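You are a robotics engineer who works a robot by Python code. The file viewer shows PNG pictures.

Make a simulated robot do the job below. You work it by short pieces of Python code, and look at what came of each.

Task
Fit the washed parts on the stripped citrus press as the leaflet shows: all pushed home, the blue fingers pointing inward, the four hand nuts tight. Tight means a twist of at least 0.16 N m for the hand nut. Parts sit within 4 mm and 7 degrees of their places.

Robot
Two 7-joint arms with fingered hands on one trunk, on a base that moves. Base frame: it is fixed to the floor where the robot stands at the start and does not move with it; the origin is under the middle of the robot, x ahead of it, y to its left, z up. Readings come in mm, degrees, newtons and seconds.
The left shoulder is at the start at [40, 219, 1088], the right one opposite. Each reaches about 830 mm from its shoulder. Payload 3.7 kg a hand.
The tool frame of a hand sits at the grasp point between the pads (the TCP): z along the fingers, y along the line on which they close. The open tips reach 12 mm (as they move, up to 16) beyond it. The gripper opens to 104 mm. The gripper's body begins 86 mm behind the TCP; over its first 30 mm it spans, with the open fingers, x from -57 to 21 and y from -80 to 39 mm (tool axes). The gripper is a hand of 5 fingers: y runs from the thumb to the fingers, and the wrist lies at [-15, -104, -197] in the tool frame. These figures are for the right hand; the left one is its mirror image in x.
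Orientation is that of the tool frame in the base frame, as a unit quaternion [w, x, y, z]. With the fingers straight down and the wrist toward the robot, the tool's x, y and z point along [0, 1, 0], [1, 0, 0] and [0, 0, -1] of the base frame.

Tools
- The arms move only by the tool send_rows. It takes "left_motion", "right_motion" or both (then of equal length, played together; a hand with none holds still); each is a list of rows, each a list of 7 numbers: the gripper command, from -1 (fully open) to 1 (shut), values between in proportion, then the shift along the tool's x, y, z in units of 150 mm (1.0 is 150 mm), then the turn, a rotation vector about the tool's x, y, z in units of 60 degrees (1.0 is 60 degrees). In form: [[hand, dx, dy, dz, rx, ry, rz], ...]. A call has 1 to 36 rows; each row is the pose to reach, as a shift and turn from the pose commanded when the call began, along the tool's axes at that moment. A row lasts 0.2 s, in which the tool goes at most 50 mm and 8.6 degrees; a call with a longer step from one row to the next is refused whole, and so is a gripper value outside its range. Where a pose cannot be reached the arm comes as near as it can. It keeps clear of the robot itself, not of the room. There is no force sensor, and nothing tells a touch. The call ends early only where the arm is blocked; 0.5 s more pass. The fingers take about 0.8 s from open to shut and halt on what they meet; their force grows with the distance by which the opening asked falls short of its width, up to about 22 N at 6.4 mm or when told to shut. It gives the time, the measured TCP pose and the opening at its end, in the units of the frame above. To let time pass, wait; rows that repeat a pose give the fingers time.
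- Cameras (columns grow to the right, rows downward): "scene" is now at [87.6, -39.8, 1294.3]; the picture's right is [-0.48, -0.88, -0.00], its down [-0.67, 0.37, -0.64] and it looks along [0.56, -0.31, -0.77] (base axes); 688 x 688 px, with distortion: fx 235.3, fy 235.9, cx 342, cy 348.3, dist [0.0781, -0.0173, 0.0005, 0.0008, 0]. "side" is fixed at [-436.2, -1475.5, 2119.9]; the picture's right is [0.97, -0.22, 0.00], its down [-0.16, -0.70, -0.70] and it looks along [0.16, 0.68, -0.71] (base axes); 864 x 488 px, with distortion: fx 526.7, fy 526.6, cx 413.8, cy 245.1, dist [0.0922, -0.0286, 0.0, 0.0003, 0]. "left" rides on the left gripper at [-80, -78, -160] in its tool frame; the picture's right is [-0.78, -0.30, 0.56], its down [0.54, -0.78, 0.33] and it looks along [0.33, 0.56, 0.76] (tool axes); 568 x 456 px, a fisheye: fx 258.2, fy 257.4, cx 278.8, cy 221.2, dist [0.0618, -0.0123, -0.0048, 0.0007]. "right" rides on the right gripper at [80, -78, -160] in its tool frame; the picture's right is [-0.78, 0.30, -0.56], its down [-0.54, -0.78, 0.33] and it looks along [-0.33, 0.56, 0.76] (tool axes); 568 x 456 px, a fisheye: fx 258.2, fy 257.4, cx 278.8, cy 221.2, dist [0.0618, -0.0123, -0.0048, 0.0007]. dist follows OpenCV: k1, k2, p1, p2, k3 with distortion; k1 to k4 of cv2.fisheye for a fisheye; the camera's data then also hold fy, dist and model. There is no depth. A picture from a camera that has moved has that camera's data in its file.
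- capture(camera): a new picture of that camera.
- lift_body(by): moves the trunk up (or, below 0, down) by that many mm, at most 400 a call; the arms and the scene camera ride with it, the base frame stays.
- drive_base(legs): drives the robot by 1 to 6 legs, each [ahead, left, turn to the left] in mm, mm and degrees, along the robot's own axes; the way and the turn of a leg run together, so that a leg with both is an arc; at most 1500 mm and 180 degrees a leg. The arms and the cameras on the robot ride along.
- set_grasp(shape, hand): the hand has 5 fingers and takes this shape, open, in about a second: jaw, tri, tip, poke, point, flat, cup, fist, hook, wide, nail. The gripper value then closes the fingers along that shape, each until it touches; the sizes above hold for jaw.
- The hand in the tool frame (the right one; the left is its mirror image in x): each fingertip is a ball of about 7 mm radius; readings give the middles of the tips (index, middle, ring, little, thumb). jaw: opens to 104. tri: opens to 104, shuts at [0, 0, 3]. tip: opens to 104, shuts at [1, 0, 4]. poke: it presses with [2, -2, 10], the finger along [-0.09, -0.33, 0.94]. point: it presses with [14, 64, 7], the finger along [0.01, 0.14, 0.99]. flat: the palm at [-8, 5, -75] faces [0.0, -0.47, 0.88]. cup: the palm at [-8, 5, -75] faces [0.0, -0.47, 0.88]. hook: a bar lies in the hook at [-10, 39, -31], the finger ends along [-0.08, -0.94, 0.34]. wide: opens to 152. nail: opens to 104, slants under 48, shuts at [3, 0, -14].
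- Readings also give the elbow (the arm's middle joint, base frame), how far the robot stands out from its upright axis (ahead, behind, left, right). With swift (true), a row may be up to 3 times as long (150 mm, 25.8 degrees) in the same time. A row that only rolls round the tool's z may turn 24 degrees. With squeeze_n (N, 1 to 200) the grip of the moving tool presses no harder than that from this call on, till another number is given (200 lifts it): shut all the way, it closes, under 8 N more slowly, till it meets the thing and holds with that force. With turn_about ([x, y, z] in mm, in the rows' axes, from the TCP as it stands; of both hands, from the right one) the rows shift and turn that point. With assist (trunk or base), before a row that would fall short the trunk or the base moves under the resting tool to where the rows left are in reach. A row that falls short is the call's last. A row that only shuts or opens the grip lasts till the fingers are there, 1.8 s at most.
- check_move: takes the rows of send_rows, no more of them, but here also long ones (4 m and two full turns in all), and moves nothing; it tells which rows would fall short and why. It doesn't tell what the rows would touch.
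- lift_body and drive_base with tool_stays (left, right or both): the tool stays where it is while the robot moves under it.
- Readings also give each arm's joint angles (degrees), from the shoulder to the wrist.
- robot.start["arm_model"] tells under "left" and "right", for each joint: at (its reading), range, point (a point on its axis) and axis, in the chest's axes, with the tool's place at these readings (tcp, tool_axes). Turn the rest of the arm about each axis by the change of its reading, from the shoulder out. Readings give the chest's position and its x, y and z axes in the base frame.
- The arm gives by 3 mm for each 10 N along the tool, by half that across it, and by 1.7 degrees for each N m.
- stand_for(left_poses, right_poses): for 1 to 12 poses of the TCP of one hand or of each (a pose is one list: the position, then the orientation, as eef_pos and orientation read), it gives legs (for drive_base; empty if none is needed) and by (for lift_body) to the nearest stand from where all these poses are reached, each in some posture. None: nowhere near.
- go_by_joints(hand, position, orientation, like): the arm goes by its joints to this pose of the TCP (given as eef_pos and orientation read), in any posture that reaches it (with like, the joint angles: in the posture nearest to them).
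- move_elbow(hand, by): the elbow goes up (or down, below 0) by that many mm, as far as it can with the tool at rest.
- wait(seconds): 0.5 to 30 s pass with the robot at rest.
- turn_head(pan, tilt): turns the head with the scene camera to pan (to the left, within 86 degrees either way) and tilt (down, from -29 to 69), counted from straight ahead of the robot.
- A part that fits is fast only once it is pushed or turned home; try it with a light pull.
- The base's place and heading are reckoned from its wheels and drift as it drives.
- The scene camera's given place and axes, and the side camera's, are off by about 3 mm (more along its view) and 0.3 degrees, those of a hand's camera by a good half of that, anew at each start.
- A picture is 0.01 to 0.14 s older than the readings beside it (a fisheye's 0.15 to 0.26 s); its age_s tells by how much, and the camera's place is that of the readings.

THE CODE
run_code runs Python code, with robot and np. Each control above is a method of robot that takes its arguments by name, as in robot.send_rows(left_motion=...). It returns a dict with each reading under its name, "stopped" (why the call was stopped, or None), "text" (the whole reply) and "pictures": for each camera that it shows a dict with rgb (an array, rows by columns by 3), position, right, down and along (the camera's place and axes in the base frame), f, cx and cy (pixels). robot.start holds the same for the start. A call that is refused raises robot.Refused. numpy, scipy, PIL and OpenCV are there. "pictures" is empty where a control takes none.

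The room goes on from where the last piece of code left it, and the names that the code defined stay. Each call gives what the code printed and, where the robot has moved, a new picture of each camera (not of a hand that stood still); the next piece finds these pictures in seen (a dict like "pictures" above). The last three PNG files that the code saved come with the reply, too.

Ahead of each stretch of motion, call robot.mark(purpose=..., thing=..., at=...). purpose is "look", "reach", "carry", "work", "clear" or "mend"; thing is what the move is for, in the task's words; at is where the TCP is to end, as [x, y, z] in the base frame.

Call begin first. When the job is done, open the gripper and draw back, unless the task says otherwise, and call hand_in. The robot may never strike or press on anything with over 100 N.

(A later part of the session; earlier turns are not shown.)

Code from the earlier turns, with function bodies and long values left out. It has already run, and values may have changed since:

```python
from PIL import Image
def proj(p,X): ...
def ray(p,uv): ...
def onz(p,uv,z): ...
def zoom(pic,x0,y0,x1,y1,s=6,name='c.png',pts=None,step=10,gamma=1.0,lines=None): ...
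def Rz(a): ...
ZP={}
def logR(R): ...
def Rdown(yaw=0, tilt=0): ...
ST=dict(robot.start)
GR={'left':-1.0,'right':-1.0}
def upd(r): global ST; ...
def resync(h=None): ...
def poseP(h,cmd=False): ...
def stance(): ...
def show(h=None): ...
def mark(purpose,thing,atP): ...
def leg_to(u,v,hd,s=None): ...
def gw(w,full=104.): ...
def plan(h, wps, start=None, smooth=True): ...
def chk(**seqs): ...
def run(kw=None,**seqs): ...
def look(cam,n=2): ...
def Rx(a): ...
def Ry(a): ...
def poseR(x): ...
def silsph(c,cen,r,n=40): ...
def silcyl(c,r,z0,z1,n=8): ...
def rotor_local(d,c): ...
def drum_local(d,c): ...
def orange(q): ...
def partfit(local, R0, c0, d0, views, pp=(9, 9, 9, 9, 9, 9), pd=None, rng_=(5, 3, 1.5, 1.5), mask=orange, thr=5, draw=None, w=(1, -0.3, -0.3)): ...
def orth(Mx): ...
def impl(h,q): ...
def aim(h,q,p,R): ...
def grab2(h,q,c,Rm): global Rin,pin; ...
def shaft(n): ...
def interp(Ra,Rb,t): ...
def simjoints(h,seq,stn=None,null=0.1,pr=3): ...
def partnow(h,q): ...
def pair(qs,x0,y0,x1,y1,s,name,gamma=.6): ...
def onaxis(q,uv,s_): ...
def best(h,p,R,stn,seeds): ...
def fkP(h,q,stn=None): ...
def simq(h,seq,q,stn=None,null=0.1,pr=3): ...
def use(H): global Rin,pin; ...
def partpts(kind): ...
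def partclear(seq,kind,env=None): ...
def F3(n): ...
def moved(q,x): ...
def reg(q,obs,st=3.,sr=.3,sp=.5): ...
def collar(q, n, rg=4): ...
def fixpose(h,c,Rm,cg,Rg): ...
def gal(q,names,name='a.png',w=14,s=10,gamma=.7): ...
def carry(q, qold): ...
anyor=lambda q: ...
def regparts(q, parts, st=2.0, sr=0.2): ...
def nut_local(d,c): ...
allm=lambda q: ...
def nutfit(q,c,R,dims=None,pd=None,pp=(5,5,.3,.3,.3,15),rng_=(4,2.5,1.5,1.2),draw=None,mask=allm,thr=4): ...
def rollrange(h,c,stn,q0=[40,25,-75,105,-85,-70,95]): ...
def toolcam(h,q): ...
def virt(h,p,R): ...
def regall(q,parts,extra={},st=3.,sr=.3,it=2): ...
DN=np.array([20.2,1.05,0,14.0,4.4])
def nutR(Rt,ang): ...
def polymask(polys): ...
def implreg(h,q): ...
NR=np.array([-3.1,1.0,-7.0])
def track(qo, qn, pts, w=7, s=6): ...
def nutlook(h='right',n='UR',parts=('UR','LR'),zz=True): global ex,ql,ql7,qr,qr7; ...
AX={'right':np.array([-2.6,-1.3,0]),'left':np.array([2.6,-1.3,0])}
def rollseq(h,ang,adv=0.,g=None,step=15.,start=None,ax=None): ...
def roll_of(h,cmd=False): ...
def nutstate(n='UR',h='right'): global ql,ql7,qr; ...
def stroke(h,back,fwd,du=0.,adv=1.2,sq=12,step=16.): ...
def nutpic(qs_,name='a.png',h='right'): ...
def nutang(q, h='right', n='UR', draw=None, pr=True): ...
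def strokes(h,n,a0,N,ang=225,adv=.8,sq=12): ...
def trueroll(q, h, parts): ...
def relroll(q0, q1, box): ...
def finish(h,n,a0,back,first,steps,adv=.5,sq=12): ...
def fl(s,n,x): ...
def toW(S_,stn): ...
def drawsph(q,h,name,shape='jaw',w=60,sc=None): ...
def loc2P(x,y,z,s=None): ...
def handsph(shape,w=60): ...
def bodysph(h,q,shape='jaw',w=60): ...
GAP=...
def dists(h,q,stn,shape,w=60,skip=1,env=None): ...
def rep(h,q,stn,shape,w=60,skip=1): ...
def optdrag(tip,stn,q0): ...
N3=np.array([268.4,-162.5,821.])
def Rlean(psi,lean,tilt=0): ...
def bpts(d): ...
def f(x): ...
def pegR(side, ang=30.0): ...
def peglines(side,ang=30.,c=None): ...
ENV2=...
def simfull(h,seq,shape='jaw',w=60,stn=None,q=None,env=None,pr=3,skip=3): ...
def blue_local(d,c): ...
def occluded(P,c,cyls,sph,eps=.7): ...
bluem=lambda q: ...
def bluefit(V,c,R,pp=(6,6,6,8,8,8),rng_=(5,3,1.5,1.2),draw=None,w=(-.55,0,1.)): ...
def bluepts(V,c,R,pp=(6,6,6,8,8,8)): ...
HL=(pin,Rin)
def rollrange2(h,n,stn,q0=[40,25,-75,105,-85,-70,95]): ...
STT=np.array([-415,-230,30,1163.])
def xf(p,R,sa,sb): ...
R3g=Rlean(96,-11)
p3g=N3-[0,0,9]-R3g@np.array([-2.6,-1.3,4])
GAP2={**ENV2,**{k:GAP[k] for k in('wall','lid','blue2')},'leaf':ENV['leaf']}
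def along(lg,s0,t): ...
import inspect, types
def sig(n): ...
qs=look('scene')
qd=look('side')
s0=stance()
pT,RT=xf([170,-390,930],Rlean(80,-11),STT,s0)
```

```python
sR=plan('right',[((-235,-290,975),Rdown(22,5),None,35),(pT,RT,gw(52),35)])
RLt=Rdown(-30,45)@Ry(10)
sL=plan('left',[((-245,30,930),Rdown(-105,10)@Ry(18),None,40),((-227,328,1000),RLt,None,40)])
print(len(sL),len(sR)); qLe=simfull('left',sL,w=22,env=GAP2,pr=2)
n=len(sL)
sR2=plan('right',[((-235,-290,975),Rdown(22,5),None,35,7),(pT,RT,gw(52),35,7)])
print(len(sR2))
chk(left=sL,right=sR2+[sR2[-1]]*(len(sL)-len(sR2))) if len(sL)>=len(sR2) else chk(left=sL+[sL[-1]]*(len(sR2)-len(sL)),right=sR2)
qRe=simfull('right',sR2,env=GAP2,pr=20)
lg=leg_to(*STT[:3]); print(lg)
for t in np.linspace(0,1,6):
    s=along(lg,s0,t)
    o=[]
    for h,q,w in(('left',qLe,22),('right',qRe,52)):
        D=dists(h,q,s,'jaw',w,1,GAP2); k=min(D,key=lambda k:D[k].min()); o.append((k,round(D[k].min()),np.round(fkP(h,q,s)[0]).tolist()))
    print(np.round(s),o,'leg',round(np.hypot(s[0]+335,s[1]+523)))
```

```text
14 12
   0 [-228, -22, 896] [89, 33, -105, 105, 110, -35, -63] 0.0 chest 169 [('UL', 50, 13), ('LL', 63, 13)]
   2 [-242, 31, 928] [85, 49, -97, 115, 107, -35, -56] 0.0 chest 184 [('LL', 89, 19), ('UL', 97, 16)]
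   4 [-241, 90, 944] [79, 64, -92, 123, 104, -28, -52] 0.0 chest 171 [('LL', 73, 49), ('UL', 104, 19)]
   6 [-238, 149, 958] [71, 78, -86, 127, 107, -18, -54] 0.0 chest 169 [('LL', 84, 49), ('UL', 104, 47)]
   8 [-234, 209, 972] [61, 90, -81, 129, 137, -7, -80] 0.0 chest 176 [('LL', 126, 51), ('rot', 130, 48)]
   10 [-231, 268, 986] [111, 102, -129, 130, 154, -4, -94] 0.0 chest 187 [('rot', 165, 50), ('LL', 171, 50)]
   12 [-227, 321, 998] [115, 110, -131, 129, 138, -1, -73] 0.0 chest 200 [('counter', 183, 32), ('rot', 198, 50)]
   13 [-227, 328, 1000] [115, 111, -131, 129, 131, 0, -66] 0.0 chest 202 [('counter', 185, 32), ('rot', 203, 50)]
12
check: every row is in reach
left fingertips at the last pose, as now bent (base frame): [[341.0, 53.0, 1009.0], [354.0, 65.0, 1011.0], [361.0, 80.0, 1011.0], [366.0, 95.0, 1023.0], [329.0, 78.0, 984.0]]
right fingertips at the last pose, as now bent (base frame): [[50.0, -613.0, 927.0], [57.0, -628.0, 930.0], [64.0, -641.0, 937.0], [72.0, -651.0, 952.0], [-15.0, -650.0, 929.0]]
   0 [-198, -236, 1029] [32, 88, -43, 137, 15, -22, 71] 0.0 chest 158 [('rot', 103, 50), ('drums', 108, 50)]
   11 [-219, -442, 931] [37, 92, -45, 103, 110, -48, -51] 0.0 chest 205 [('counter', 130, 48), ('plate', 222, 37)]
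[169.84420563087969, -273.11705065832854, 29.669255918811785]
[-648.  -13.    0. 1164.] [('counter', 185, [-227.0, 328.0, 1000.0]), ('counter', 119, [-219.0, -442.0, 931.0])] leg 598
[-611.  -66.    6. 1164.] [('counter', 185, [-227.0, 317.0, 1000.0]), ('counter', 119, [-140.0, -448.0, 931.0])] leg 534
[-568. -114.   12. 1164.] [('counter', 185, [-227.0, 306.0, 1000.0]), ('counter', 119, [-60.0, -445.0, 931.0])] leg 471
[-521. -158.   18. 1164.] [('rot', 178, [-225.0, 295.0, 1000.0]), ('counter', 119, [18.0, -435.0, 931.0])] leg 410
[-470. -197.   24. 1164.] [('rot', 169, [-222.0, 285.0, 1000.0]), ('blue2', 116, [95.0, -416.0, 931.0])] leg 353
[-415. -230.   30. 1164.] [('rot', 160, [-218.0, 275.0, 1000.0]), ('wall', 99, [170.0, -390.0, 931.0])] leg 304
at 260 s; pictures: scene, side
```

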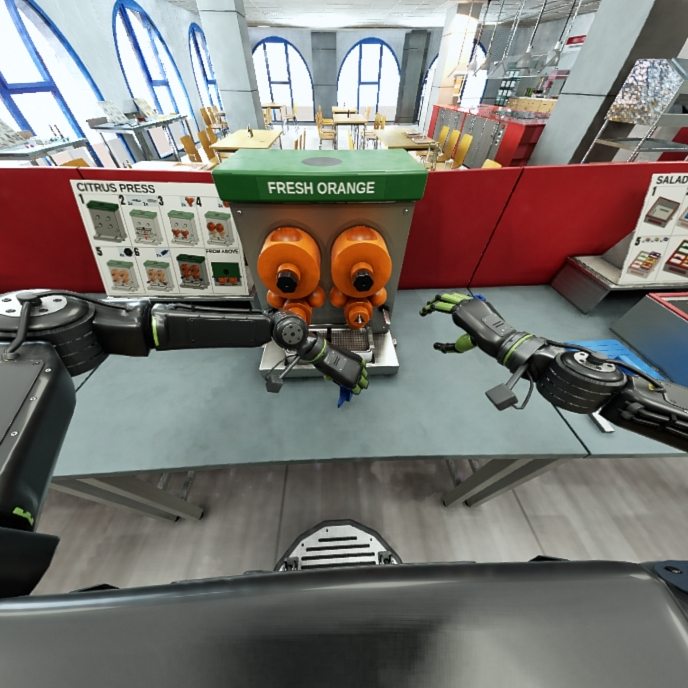

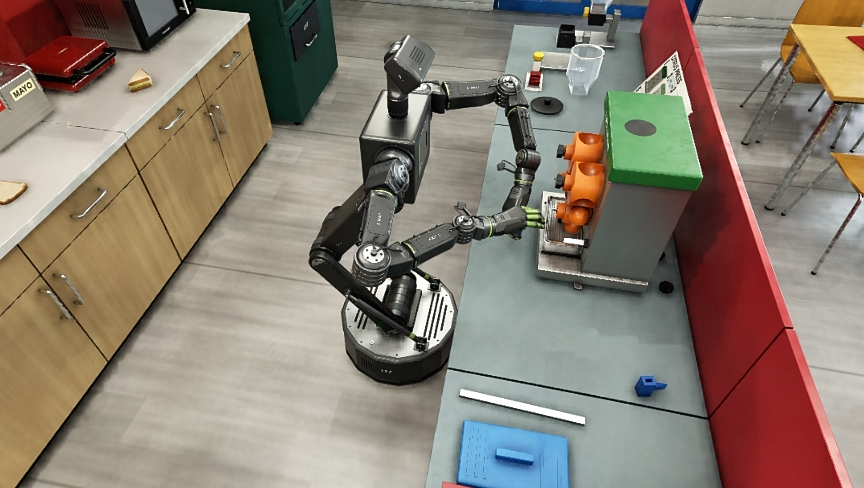

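```python
for yaw,tl_,pe in((-40,15,(-235,310,1000)),(-50,20,(-235,310,1000)),(-30,15,(-235,310,990))):
    RLt=Rdown(yaw,tl_)@Ry(10)
    sL=plan('left',[((-250,30,930),Rdown(-105,3)@Ry(18),None,40),(pe,RLt,None,40)])
    print(yaw,tl_,len(sL)); qLe=simfull('left',sL,w=22,env=GAP2,pr=3)
    for stn in (STT,[-650,60,0,1164],[-650,-25,0,1164]):
        p,R=xf(pe,RLt,s0,np.array(stn,float)); V=virt('left',p,R)
        print('   stn',stn,'tcp',np.round(p),'cam',np.round(V['position']),'LL',proj(V,shaft('LL')+[-150,0,0])[0],'LR',proj(V,shaft('LR')+[-150,0,0])[0])
```

```text
-40 15 13
   0 [-230, -22, 896] [91, 32, -107, 106, 107, -35, -60] 0.0 chest 167 [('UL', 52, 13), ('LL', 68, 13)]
   3 [-248, 61, 938] [91, 52, -100, 121, 96, -38, -40] 0.0 chest 165 [('LL', 83, 49), ('UL', 107, 19)]
   6 [-243, 154, 961] [87, 72, -93, 128, 90, -37, -28] 0.0 chest 164 [('LL', 81, 46), ('UL', 95, 47)]
   9 [-238, 248, 984] [84, 89, -87, 129, 90, -36, -18] 0.0 chest 185 [('rot', 142, 47), ('drums', 147, 47)]
   12 [-235, 310, 1000] [82, 96, -83, 127, 89, -36, -11] 0.0 chest 208 [('rot', 183, 37), ('drums', 189, 37)]
   stn [-415. -230.   30. 1163.] tcp [-216.  255.  999.] cam [-345.  171. 1118.] LL [398.9  73.2] LR [484.6 -17.8]
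   stn [-650, 60, 0, 1164] tcp [-235.  381. 1000.] cam [-389.  372. 1119.] LL [347.5  41.3] LR [375.7  -8.1]
   stn [-650, -25, 0, 1164] tcp [-235.  296. 1000.] cam [-389.  287. 1119.] LL [325.  82.] LR [362.2  15.4]
-50 20 12
   0 [-230, -22, 896] [91, 32, -107, 106, 107, -35, -60] 0.0 chest 167 [('UL', 52, 13), ('LL', 68, 13)]
   3 [-248, 65, 939] [90, 54, -100, 121, 98, -38, -43] 0.0 chest 168 [('LL', 82, 49), ('UL', 107, 19)]
   6 [-242, 170, 965] [84, 76, -91, 126, 102, -36, -41] 0.0 chest 181 [('LL', 89, 46), ('UL', 100, 47)]
   9 [-237, 275, 991] [80, 93, -85, 124, 112, -33, -43] 0.0 chest 209 [('rot', 162, 43), ('drums', 167, 43)]
   11 [-235, 310, 1000] [80, 97, -84, 122, 116, -32, -43] 0.0 chest 208 [('rot', 187, 40), ('drums', 193, 40)]
   stn [-415. -230.   30. 1163.] tcp [-216.  255.  999.] cam [-367.  198. 1107.] LL [377.2  87.6] LR [446.2   2.2]
   stn [-650, 60, 0, 1164] tcp [-235.  381. 1000.] cam [-394.  406. 1108.] LL [330.   72.7] LR [353.   28.7]
   stn [-650, -25, 0, 1164] tcp [-235.  296. 1000.] cam [-394.  321. 1108.] LL [311.8 108.5] LR [341.9  49.8]
-30 15 14
   0 [-230, -22, 896] [91, 32, -107, 106, 107, -35, -60] 0.0 chest 167 [('UL', 52, 13), ('LL', 68, 13)]
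   3 [-248, 58, 936] [91, 52, -101, 121, 94, -37, -39] 0.0 chest 163 [('LL', 84, 49), ('UL', 109, 19)]
   6 [-244, 142, 954] [87, 70, -94, 130, 82, -37, -20] 0.0 chest 152 [('LL', 77, 45), ('UL', 96, 47)]
   9 [-240, 226, 972] [82, 85, -88, 133, 74, -36, -3] 0.0 chest 162 [('rot', 131, 47), ('LL', 131, 40)]
   12 [-235, 303, 988] [80, 95, -83, 133, 68, -37, 14] 0.0 chest 187 [('rot', 177, 37), ('plate', 182, 50)]
   13 [-235, 310, 990] [79, 96, -82, 132, 67, -37, 15] 0.0 chest 190 [('rot', 181, 38), ('plate', 187, 50)]
   stn [-415. -230.   30. 1163.] tcp [-216.  255.  989.] cam [-328.  150. 1108.] LL [424.3  61.6] LR [531.2 -28.2]
   stn [-650, 60, 0, 1164] tcp [-235.  381.  990.] cam [-385.  345. 1109.] LL [375.2  17.3] LR [411.8 -33.6]
   stn [-650, -25, 0, 1164] tcp [-235.  296.  990.] cam [-385.  260. 1109.] LL [345.6  60.4] LR [394.4  -9.8]
at 260 s; pictures: none, as the robot has not moved
```

```python
RLt=Rdown(-48,22)@Ry(10); pLt=(-235,305,1000)
sL=plan('left',[((-250,30,930),Rdown(-105,3)@Ry(18),None,40),(pLt,RLt,None,40)])
sR=plan('right',[((-235,-290,975),Rdown(22,5),None,35),(pT,RT,gw(52),35)])
print(len(sL),len(sR),GR)
mark('reach','hand nut 3',[170,-390,930])
r=run(left=sL,right=sR); show()
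ql=look('left'); Image.fromarray(ql['rgb']).save('a.png')
```

```text
12 12 {'left': 1.0, 'right': -0.15384615384615374}
left P [-232.9  305.2  998.9] err [ 2.1  0.2 -1.1] [-0.  -0.2 -0.1] w 21.8 q [ 108.   98. -111.  123.  110.  -32.  -38.] elb [-634.7  523.4 1148.1] (210, 'counter', 272)
right P [-219.6 -440.3  931.9] err [-1.   1.5  0.7] [-0.1 -0.1 -0.3] w 52.3 q [ 36.  92. -44. 103. 110. -48. -50.] elb [-595.  -548.3 1169.3] (204, 'counter', 246)
stance [-648.7  -12.1    0.3 1162.7] t 264.0
at 264 s; pictures: scene, right, left, side, a.png
```

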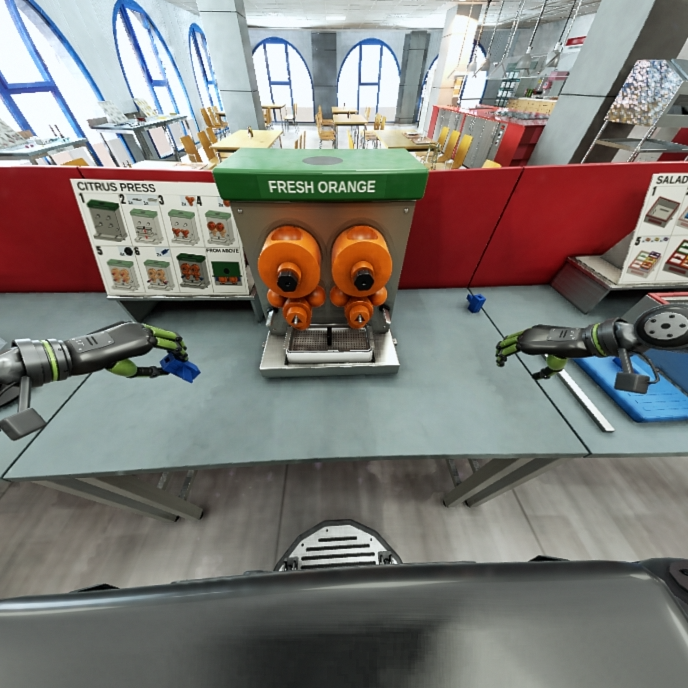

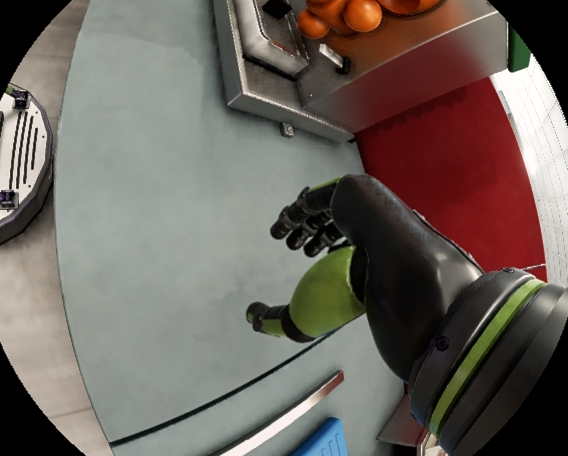

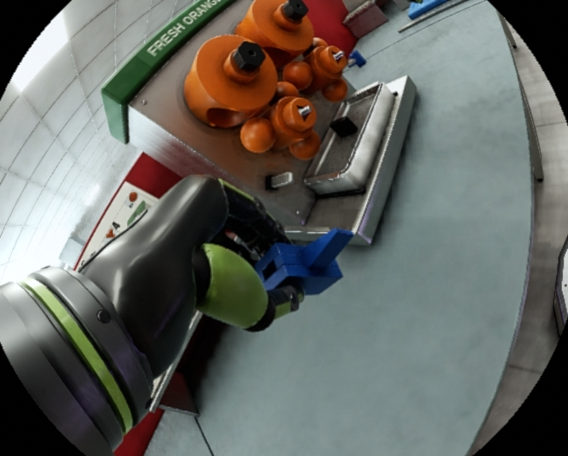

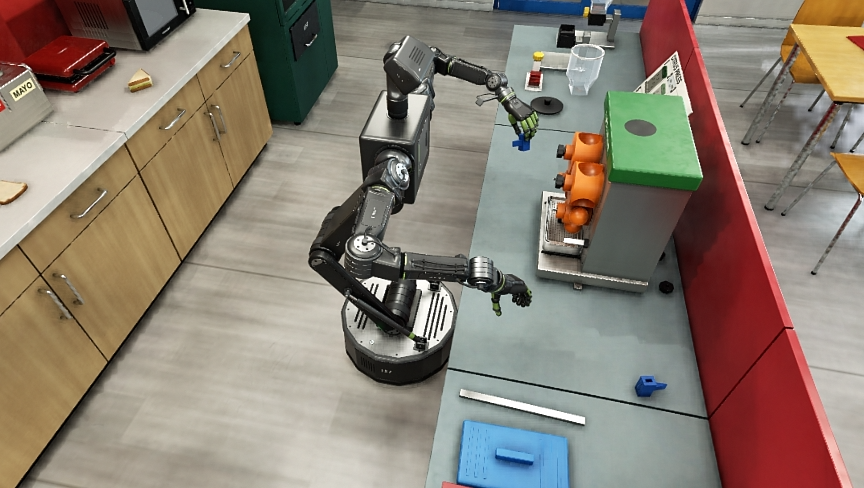

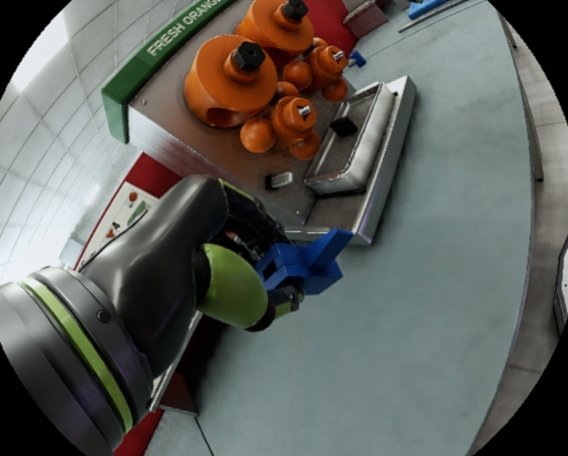

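```python
use(HL); c,Rm=partnow('left',ql); c2,R2=bluefit([ql],c,Rm,pp=(3,3,3,6,6,6),rng_=(4,2,1.5,1.2)); print(c2-c,np.degrees(logR(R2@Rm.T)))
lg=leg_to(*STT[:3]); print(lg)
r=upd(robot.drive_base(legs=[lg])); print(r['text'][:300]); resync(); show()
```

```text
part c [-230.   312.9 1008.8] axis [-0.092, 0.393, 0.915] x [-0.775, -0.605, 0.182] dims [16.  14.2 58.9  8.5  4.2 53.   7.   2.1 20.5 38.9] n 94 med 0.3
[-0.6  0.3  0.2] [-0.2  0.1 -0.6]
[170.49515196949002, -274.5456341791274, 29.669255918811785]
time: 266.6
left_eef_pos: [320.9, -12.6, 998.9]
left_orientation: [0.141, 0.892, 0.401, 0.155]
left_width: 21.8
left_shape: jaw
left_fingertips: [[-6.3, 18.2, 4.5], [10.1, 18.2, 3.9], [27.6, 12.0, 0.6], [42.4, 14.0, -12.8], [0.3, -18.9, 2.2]]
left_joint angles: [108.1, 98.1, -110.6, 122.8, 109.7, -3
left P [-204.7  249.5  998.9] err [0. 0. 0.] [0. 0. 0.] w 21.8 q [ 108.   98. -111.  123.  110.  -32.  -38.] elb [-665.7  241.1 1149. ] (210, 'rotL', 217)
right P [ 172.1 -394.3  931.9] err [0. 0. 0.] [0. 0. 0.] w 52.3 q [ 36.  92. -44. 103. 109. -48. -50.] elb [ -98.8 -672.9 1169.2] (204, 'wall', 135)
stance [-412.7 -231.3   29.7 1161.7] t 266.6
at 267 s; pictures: scene, right, left, side
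```

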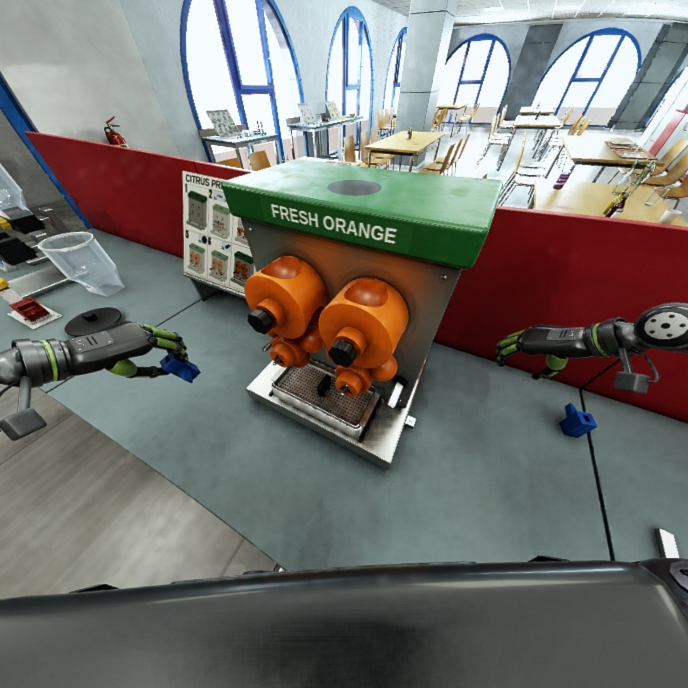

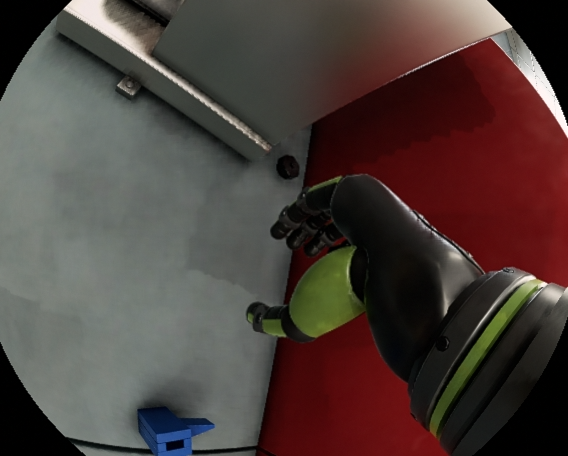

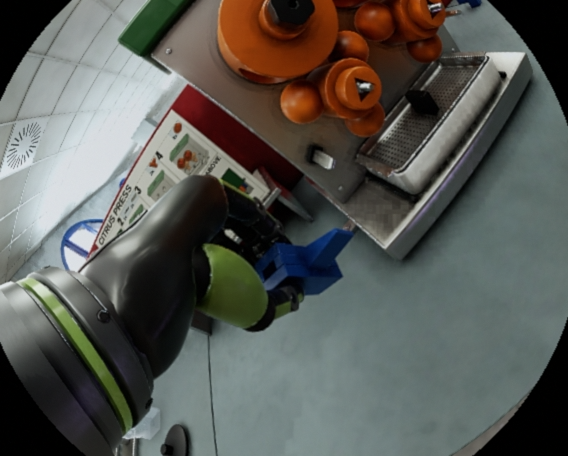

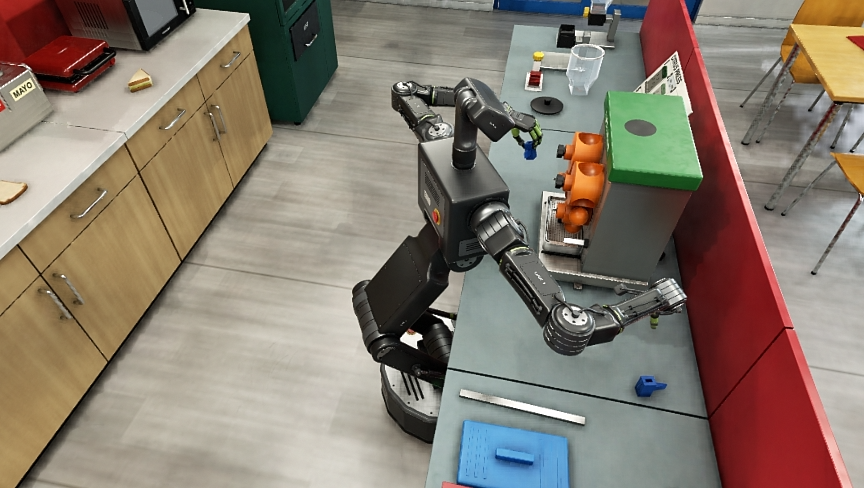

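```python
qr=look('right',3); qs=look('scene',3)
LNS=[np.linspace((201,-189,848),(201,-189,1223),20),np.linspace((3,-189,848),(201,-189,848),10),np.linspace((-131,-199,848),(201,-199,848),20),np.linspace((-131,-199,799.3),(201,-199,799.3),20),np.linspace((201,-199,799.3),(201,-199,848),5),np.linspace((322,-700,799.3),(322,100,799.3),40),np.linspace((3,-189,848),(3,-189,1223),20)]
zoom(qr,220,90,340,210,7,'a.png',pts=[N3],lines=LNS,gamma=.6)
zoom(qr,0,0,568,456,2,'b.png',pts=[N3],lines=LNS,step=50,gamma=.7)
qs2=regall(qs,['UL','UR','LL','LR'])
zoom(qs,220,160,520,490,3,'c.png',pts=[F3('LLt'),F3('LRt'),F3('pegRt'),F3('scR')],lines=LNS,step=20)
```

```text
reg [1.  3.4 2.6] [0.06, -0.02, 0.29] res [[0.1, 0.0], [0.0, -0.4], [-0.2, 0.5], [-0.0, -0.1]]
reg [1.  3.4 2.6] [0.06, -0.02, 0.29] res [[0.1, 0.0], [0.0, -0.4], [-0.2, 0.5], [-0.0, -0.1]]
at 267 s; pictures: a.png, b.png, c.png
```

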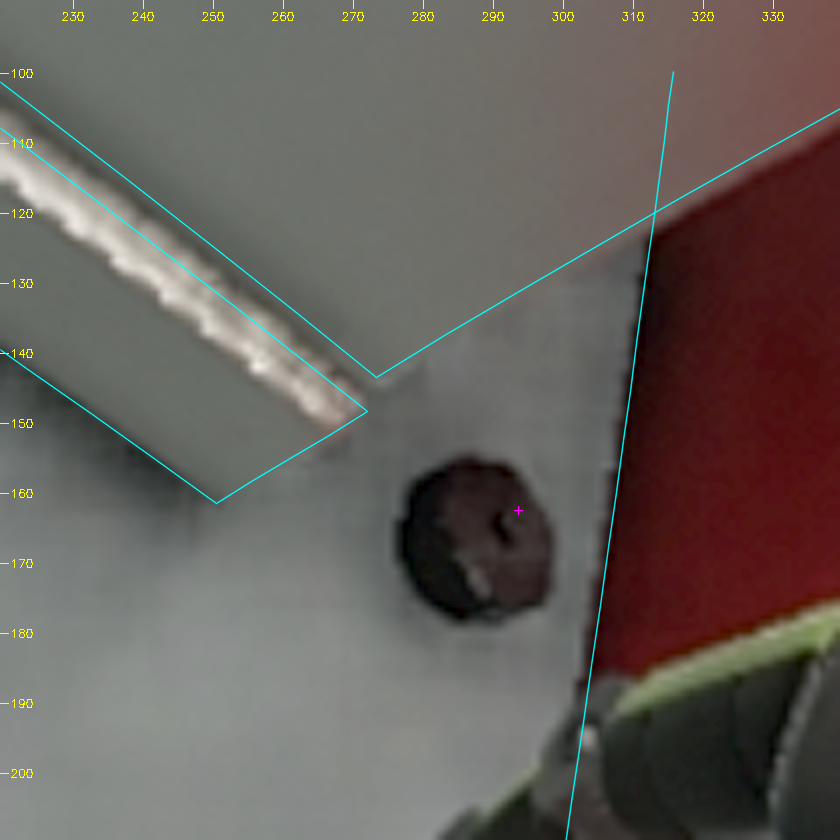

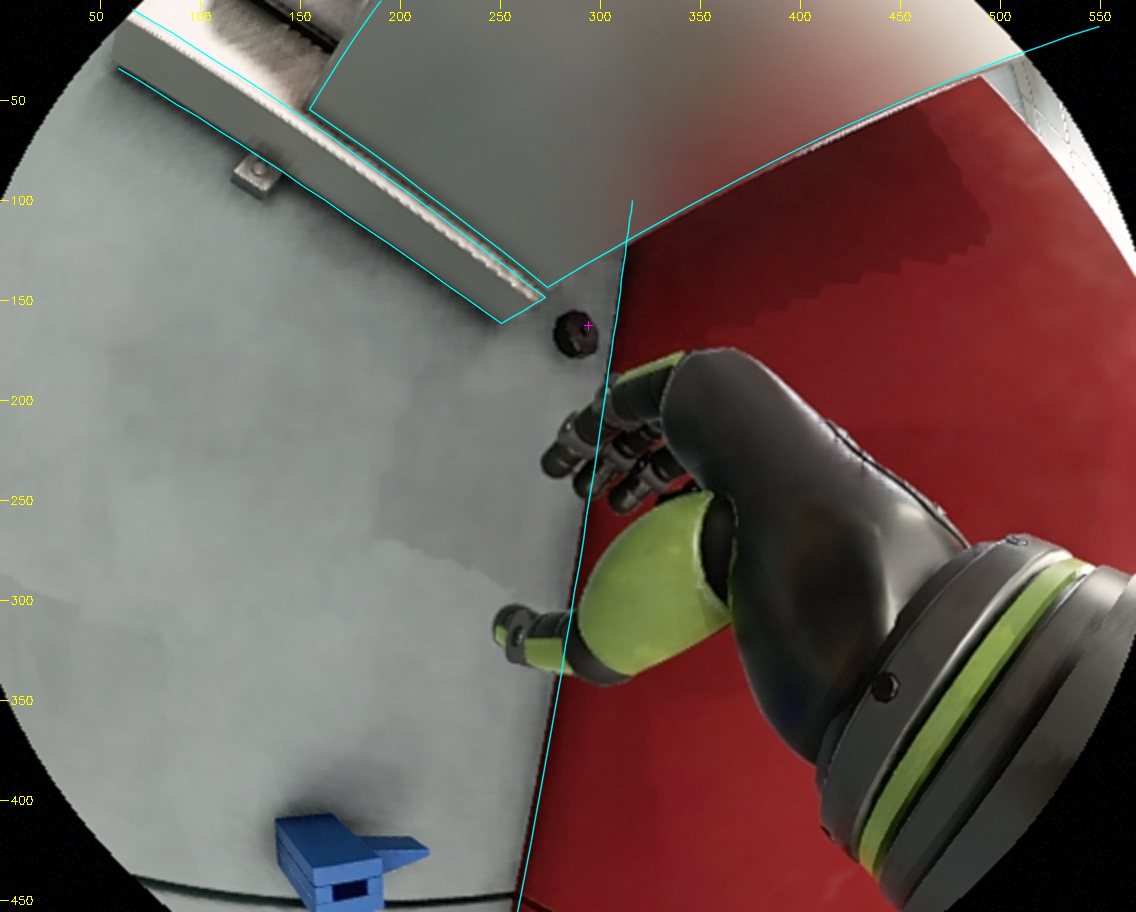

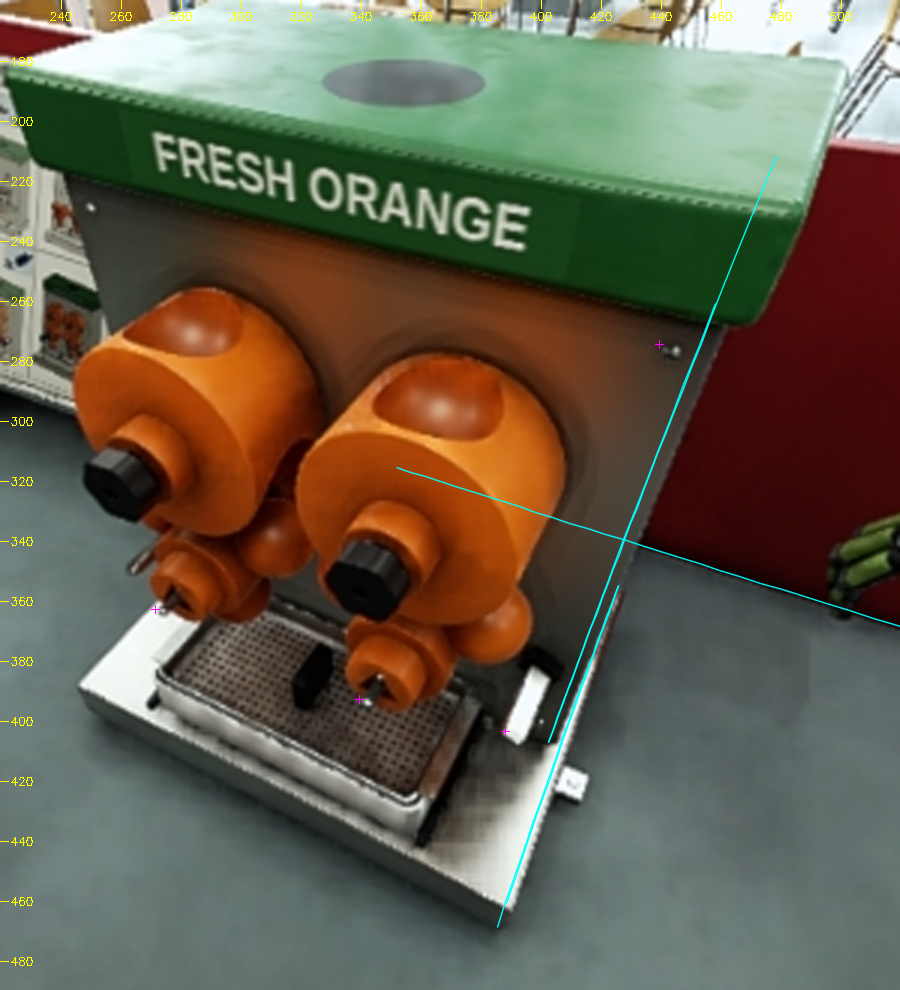

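```python
X=onz(qr,(291.3,164.8),821.); print(X)
c,R_,d=nutfit(qr,X,np.eye(3),draw='a.png')
print('wall base',[np.round(onz(qr,uv,799.3),1).tolist() for uv in((311.3,125),(305.5,165),(302.3,187))])
print('plate corner',onz(qr,(249.5,162.5),799.3))
print(R3g, p3g-N3)
```

```text
[ 264.5 -170.7  821. ]
part c [ 263.5 -173.   821.1] axis [0.002, -0.038, 0.999] x [1.0, 0.028, -0.001] dims [20.2  1.   0.  14.   4.4] n 120 med 0.52
  corner at 1.6
wall base [[318.8, -1.8, 799.3], [318.5, -121.2, 799.3], [318.6, -174.4, 799.3]]
plate corner [ 200.  -201.9  799.3]
[[-1.  -0.1  0.2]
 [-0.1  1.   0. ]
 [-0.2  0.  -1. ]] [-3.4  0.9 -5.6]
at 267 s; pictures: a.png
```

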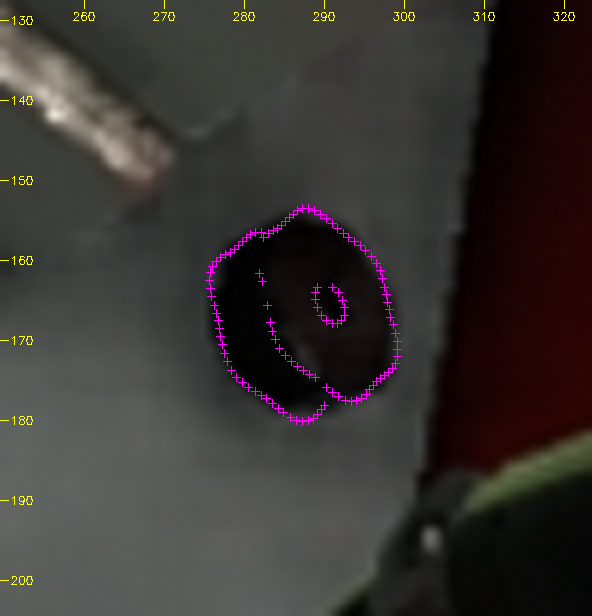

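```python
N3c=np.array([264.,-171,821]); dG=p3g-N3
pg,Rg=aim('right',qr,N3c+dG,R3g); print(pg,np.degrees(logR(Rg@R3g.T)),impl('right',qr)[0]-poseP('right')[0])
GAP3=dict(GAP2); GAP3['wall']=((319,-2000,700),(355,2000,1203)); GAP3['body']=((0,-193,849),(200,190,1225)); GAP3['plate']=((-131,-203,790),(200,199,848))
s2=plan('right',[(pg+[-8,-75,62],Rlean(94,-11),None,35),(pg+[0,0,42],Rg,None,18)])
print(len(s2)); qe=simfull('right',s2,w=52,env=GAP3,pr=1); 
s3=plan('right',[(pg,Rg,None,12)],start=s2[-1]); simfull('right',s3,w=52,env=GAP3,pr=1,q=qe)
r=chk(right=s2+s3)
```

```text
[ 262.1 -168.3  815.2] [ 0.1 -0.   0.1] [-1.6 -1.7  0.2]
12
   0 [186, -369, 923] [37, 84, -41, 99, 104, -53, -50] 0.0 chest 207 [('wall', 81, 45), ('body', 116, 37)]
   1 [199, -344, 914] [40, 77, -40, 95, 99, -58, -50] 0.0 chest 208 [('wall', 69, 49), ('body', 91, 37)]
   2 [213, -319, 905] [43, 70, -40, 90, 96, -61, -52] 0.0 chest 208 [('wall', 57, 49), ('body', 66, 37)]
   3 [227, -294, 895] [46, 63, -42, 85, 93, -64, -54] 0.0 chest 206 [('body', 44, 37), ('wall', 44, 49)]
   4 [240, -268, 886] [50, 57, -43, 78, 91, -66, -58] 0.0 chest 203 [('body', 28, 38), ('wall', 32, 49)]
   5 [251, -246, 879] [53, 52, -44, 73, 90, -67, -61] 0.0 chest 195 [('wall', 23, 49), ('body', 23, 38)]
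   6 [256, -228, 873] [54, 49, -45, 70, 89, -67, -62] 0.0 chest 190 [('wall', 19, 49), ('body', 21, 24)]
   7 [257, -213, 869] [55, 47, -46, 68, 88, -67, -62] 0.0 chest 186 [('wall', 17, 49), ('body', 19, 24)]
   8 [259, -198, 865] [56, 44, -47, 66, 87, -67, -63] 0.0 chest 181 [('wall', 16, 49), ('body', 18, 21)]
   9 [261, -183, 861] [57, 42, -47, 63, 86, -67, -63] 0.0 chest 177 [('wall', 15, 49), ('body', 19, 21)]
   10 [262, -172, 858] [58, 40, -48, 61, 86, -66, -63] 0.0 chest 173 [('wall', 14, 49), ('body', 20, 21)]
   11 [262, -168, 857] [58, 39, -48, 61, 86, -66, -64] 0.0 chest 172 [('wall', 13, 49), ('body', 21, 21)]
   0 [262, -168, 847] [57, 39, -48, 60, 85, -65, -65] 0.0 chest 171 [('wall', 13, 49), ('body', 21, 21)]
   1 [262, -168, 836] [56, 38, -48, 59, 85, -64, -66] 0.0 chest 169 [('wall', 13, 49), ('body', 21, 21)]
   2 [262, -168, 826] [56, 38, -48, 58, 85, -64, -67] 0.0 chest 168 [('wall', 13, 49), ('body', 21, 21)]
   3 [262, -168, 818] [55, 37, -47, 57, 85, -63, -68] 0.0 chest 166 [('wall', 13, 49), ('counter', 16, 48)]
   4 [262, -168, 815] [55, 37, -47, 56, 85, -63, -68] 0.0 chest 166 [('wall', 13, 49), ('counter', 14, 48)]
check: every row is in reach
right fingertips at the last pose, as now bent (base frame): [[575.0, -554.0, 811.0], [591.0, -559.0, 814.0], [605.0, -563.0, 821.0], [617.0, -566.0, 836.0], [559.0, -619.0, 813.0]]
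at 267 s; pictures: scene, side
```

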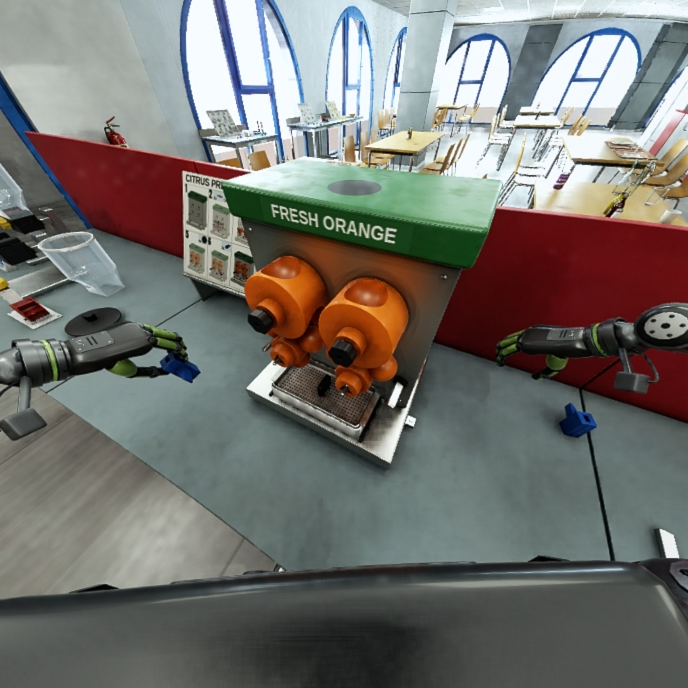

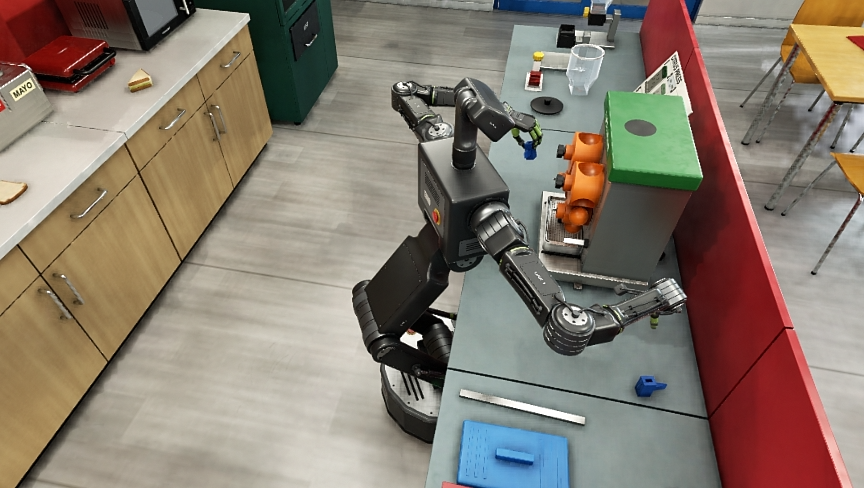

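```python
mark('reach','hand nut 3',pg)
r=run(right=s2); show('right')
qr=look('right',3); qr3a=qr
pi_,Ri_=impl('right',qr); print(pi_)
uv=proj(qr,N3c)[0]; print(uv)
zoom(qr,uv[0]-60,uv[1]-60,uv[0]+60,uv[1]+60,7,'a.png',pts=[N3c],lines=LNS,gamma=.55)
```

```text
right P [ 260.6 -168.9  858.2] err [-1.5 -0.6  1. ] [-0.1 -0.   0.3] w 52.3 q [ 58.  40. -48.  62.  86. -66. -63.] elb [  18.9 -457.3 1040.2] (173, 'wall', 15)
stance [-413.2 -229.6   29.7 1162.4] t 269.9
[ 259.8 -169.4  858.2]
[244.7 279.3]
at 270 s; pictures: scene, right, side, a.png
```

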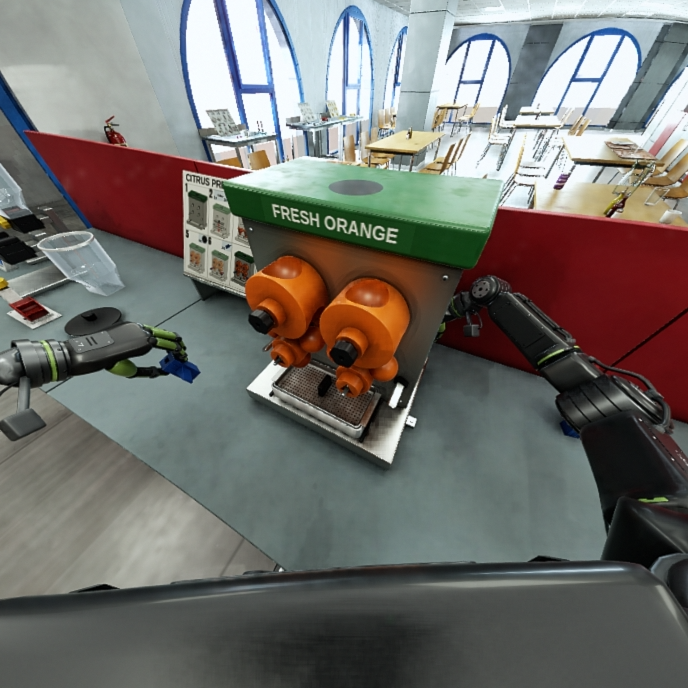

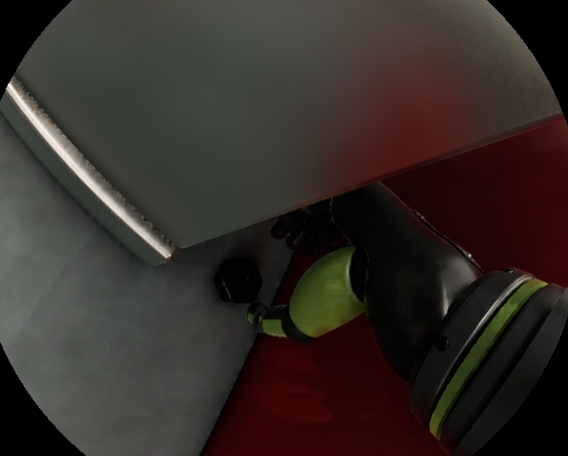

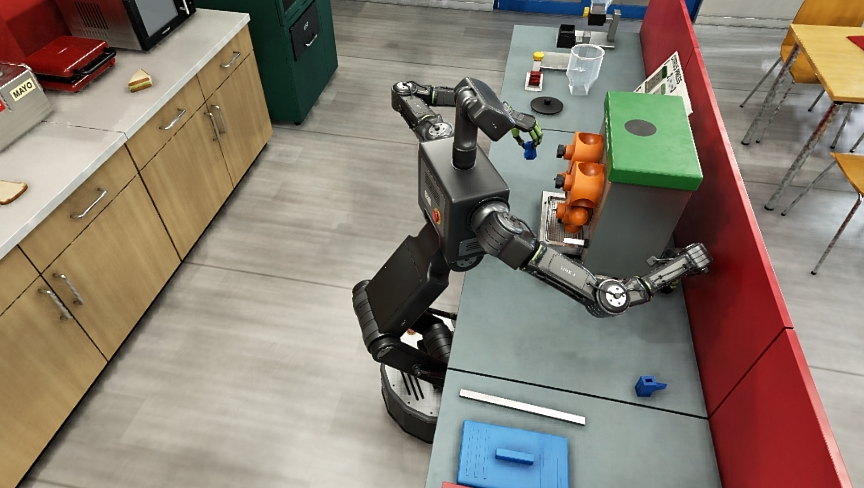

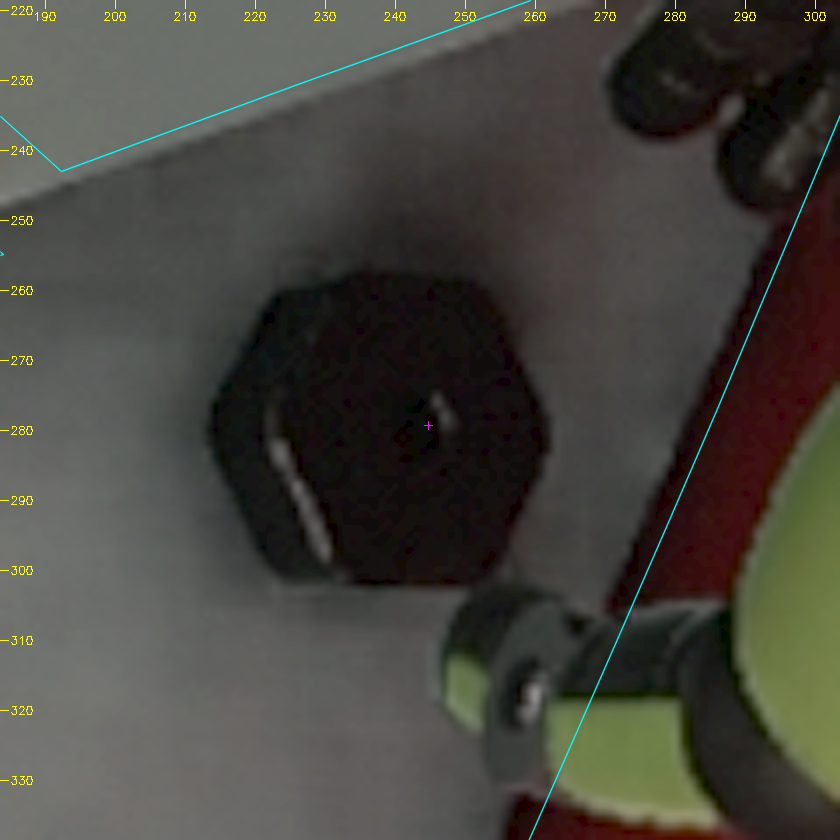

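```python
C=np.array([onz(qr,uv,821.) for uv in((222.3,280),(231.5,301.8),(252.5,301.8),(262,280),(252.3,258.8),(232.5,257.5))]); cc=C.mean(0); print(cc,np.round(np.linalg.norm(C-cc,axis=1),1),np.round(np.degrees(np.arctan2(*(C-cc)[:,1::-1].T))%60))
a=np.degrees(np.arctan2(*(C-cc)[0,1::-1]))
c,R_,d=nutfit(qr,cc,Rz(a),draw='a.png',thr=2)
print('wall base',[np.round(onz(qr,uv,799.3),1).tolist() for uv in((270.5,305),(283,275),(293,252))])
print('body rear edge',[np.round(qr['position']+ray(qr,uv)*((-189-3-qr['position'][1])/ray(qr,uv)[1]),1).tolist() for uv in((186,247.5),(230,232),(265,220))])
print(ST['right_fingertips'])
```

```text
[ 262.5 -172.6  821. ] [20.4 21.7 21.4 21.6 21.9 21.2] [35. 31. 31. 34. 34. 33.]
part c [ 262.7 -172.4  821. ] axis [-0.017, -0.011, 1.0] x [-0.851, -0.524, -0.02] dims [20.2  1.   0.  14.   4.4] n 106 med 0.15
  corner at 31.6
wall base [[317.9, -164.4, 799.3], [317.1, -126.9, 799.3], [317.2, -94.1, 799.3]]
body rear edge [[200.7, -192.0, 842.5], [200.7, -192.0, 894.8], [200.8, -192.0, 921.1]]
[[6.3, 33.0, 4.1], [-11.7, 32.8, 4.0], [-26.3, 34.2, 0.4], [-42.3, 35.0, -12.5], [0.5, -34.1, 2.2]]
at 270 s; pictures: a.png
```

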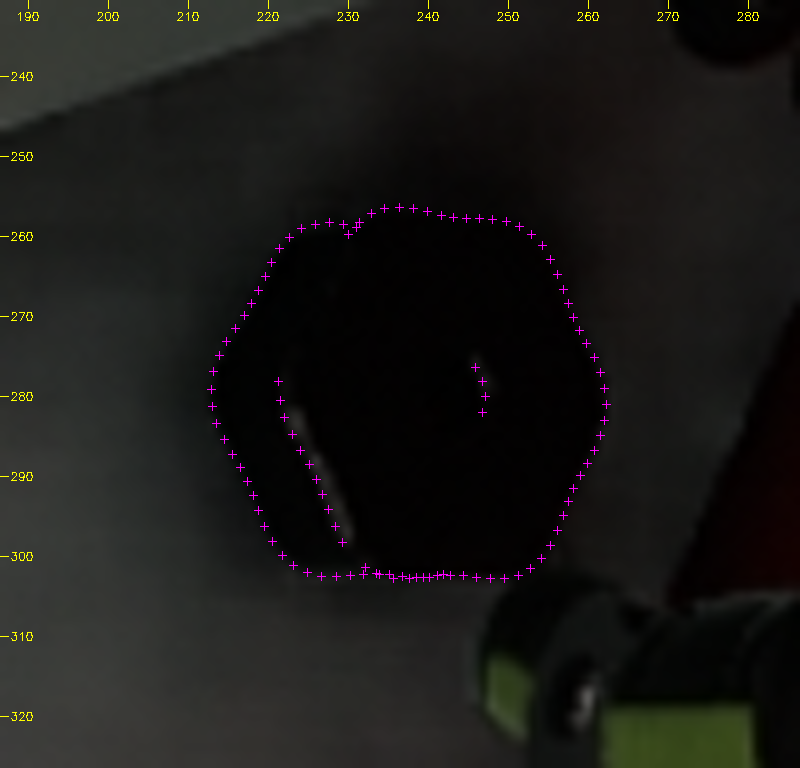

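```python
N3c=np.array([262.7,-172.4,821]); tgt=N3c+dG+[0,0,.7]
print('nut top in tool',R3g.T@(N3c-tgt),'at contact depth',R3g.T@(N3c-[0,0,9]-tgt))
pg,Rg=aim('right',qr,tgt,R3g); print(pg)
GAP3['wall']=((318,-2000,700),(355,2000,1203))
s3=plan('right',[(pg,Rg,None,12)]); simfull('right',s3,w=52,env=GAP3,pr=9)
r=run(right=s3); show('right')
qr=look('right',3); pi_,Ri_=impl('right',qr); print(pi_,pi_-tgt)
uv=proj(qr,N3c)[0]
zoom(qr,uv[0]-60,uv[1]-60,uv[0]+60,uv[1]+60,7,'a.png',pts=[N3c],gamma=.5)
```

```text
nut top in tool [-4.2 -1.3 -4.1] at contact depth [-2.5 -1.3  4.7]
[ 261.6 -170.4  815.2]
   0 [262, -169, 847] [57, 39, -48, 60, 86, -65, -65] 0.0 chest 171 [('wall', 13, 49), ('body', 21, 21)]
   4 [262, -170, 815] [55, 37, -47, 57, 85, -63, -68] 0.0 chest 167 [('wall', 13, 49), ('counter', 14, 48)]
right P [ 259.7 -171.6  815.9] err [-1.9 -1.2  0.7] [-0.1 -0.1 -0. ] w 52.3 q [ 55.  39. -49.  59.  86. -62. -66.] elb [  11.3 -456.  1027.1] (169, 'wall', 18)
stance [-412.  -228.4   29.7 1162.1] t 271.4
[ 257.1 -173.   816.2] [-2.2 -1.5  0.1]
at 271 s; pictures: scene, right, side, a.png
```

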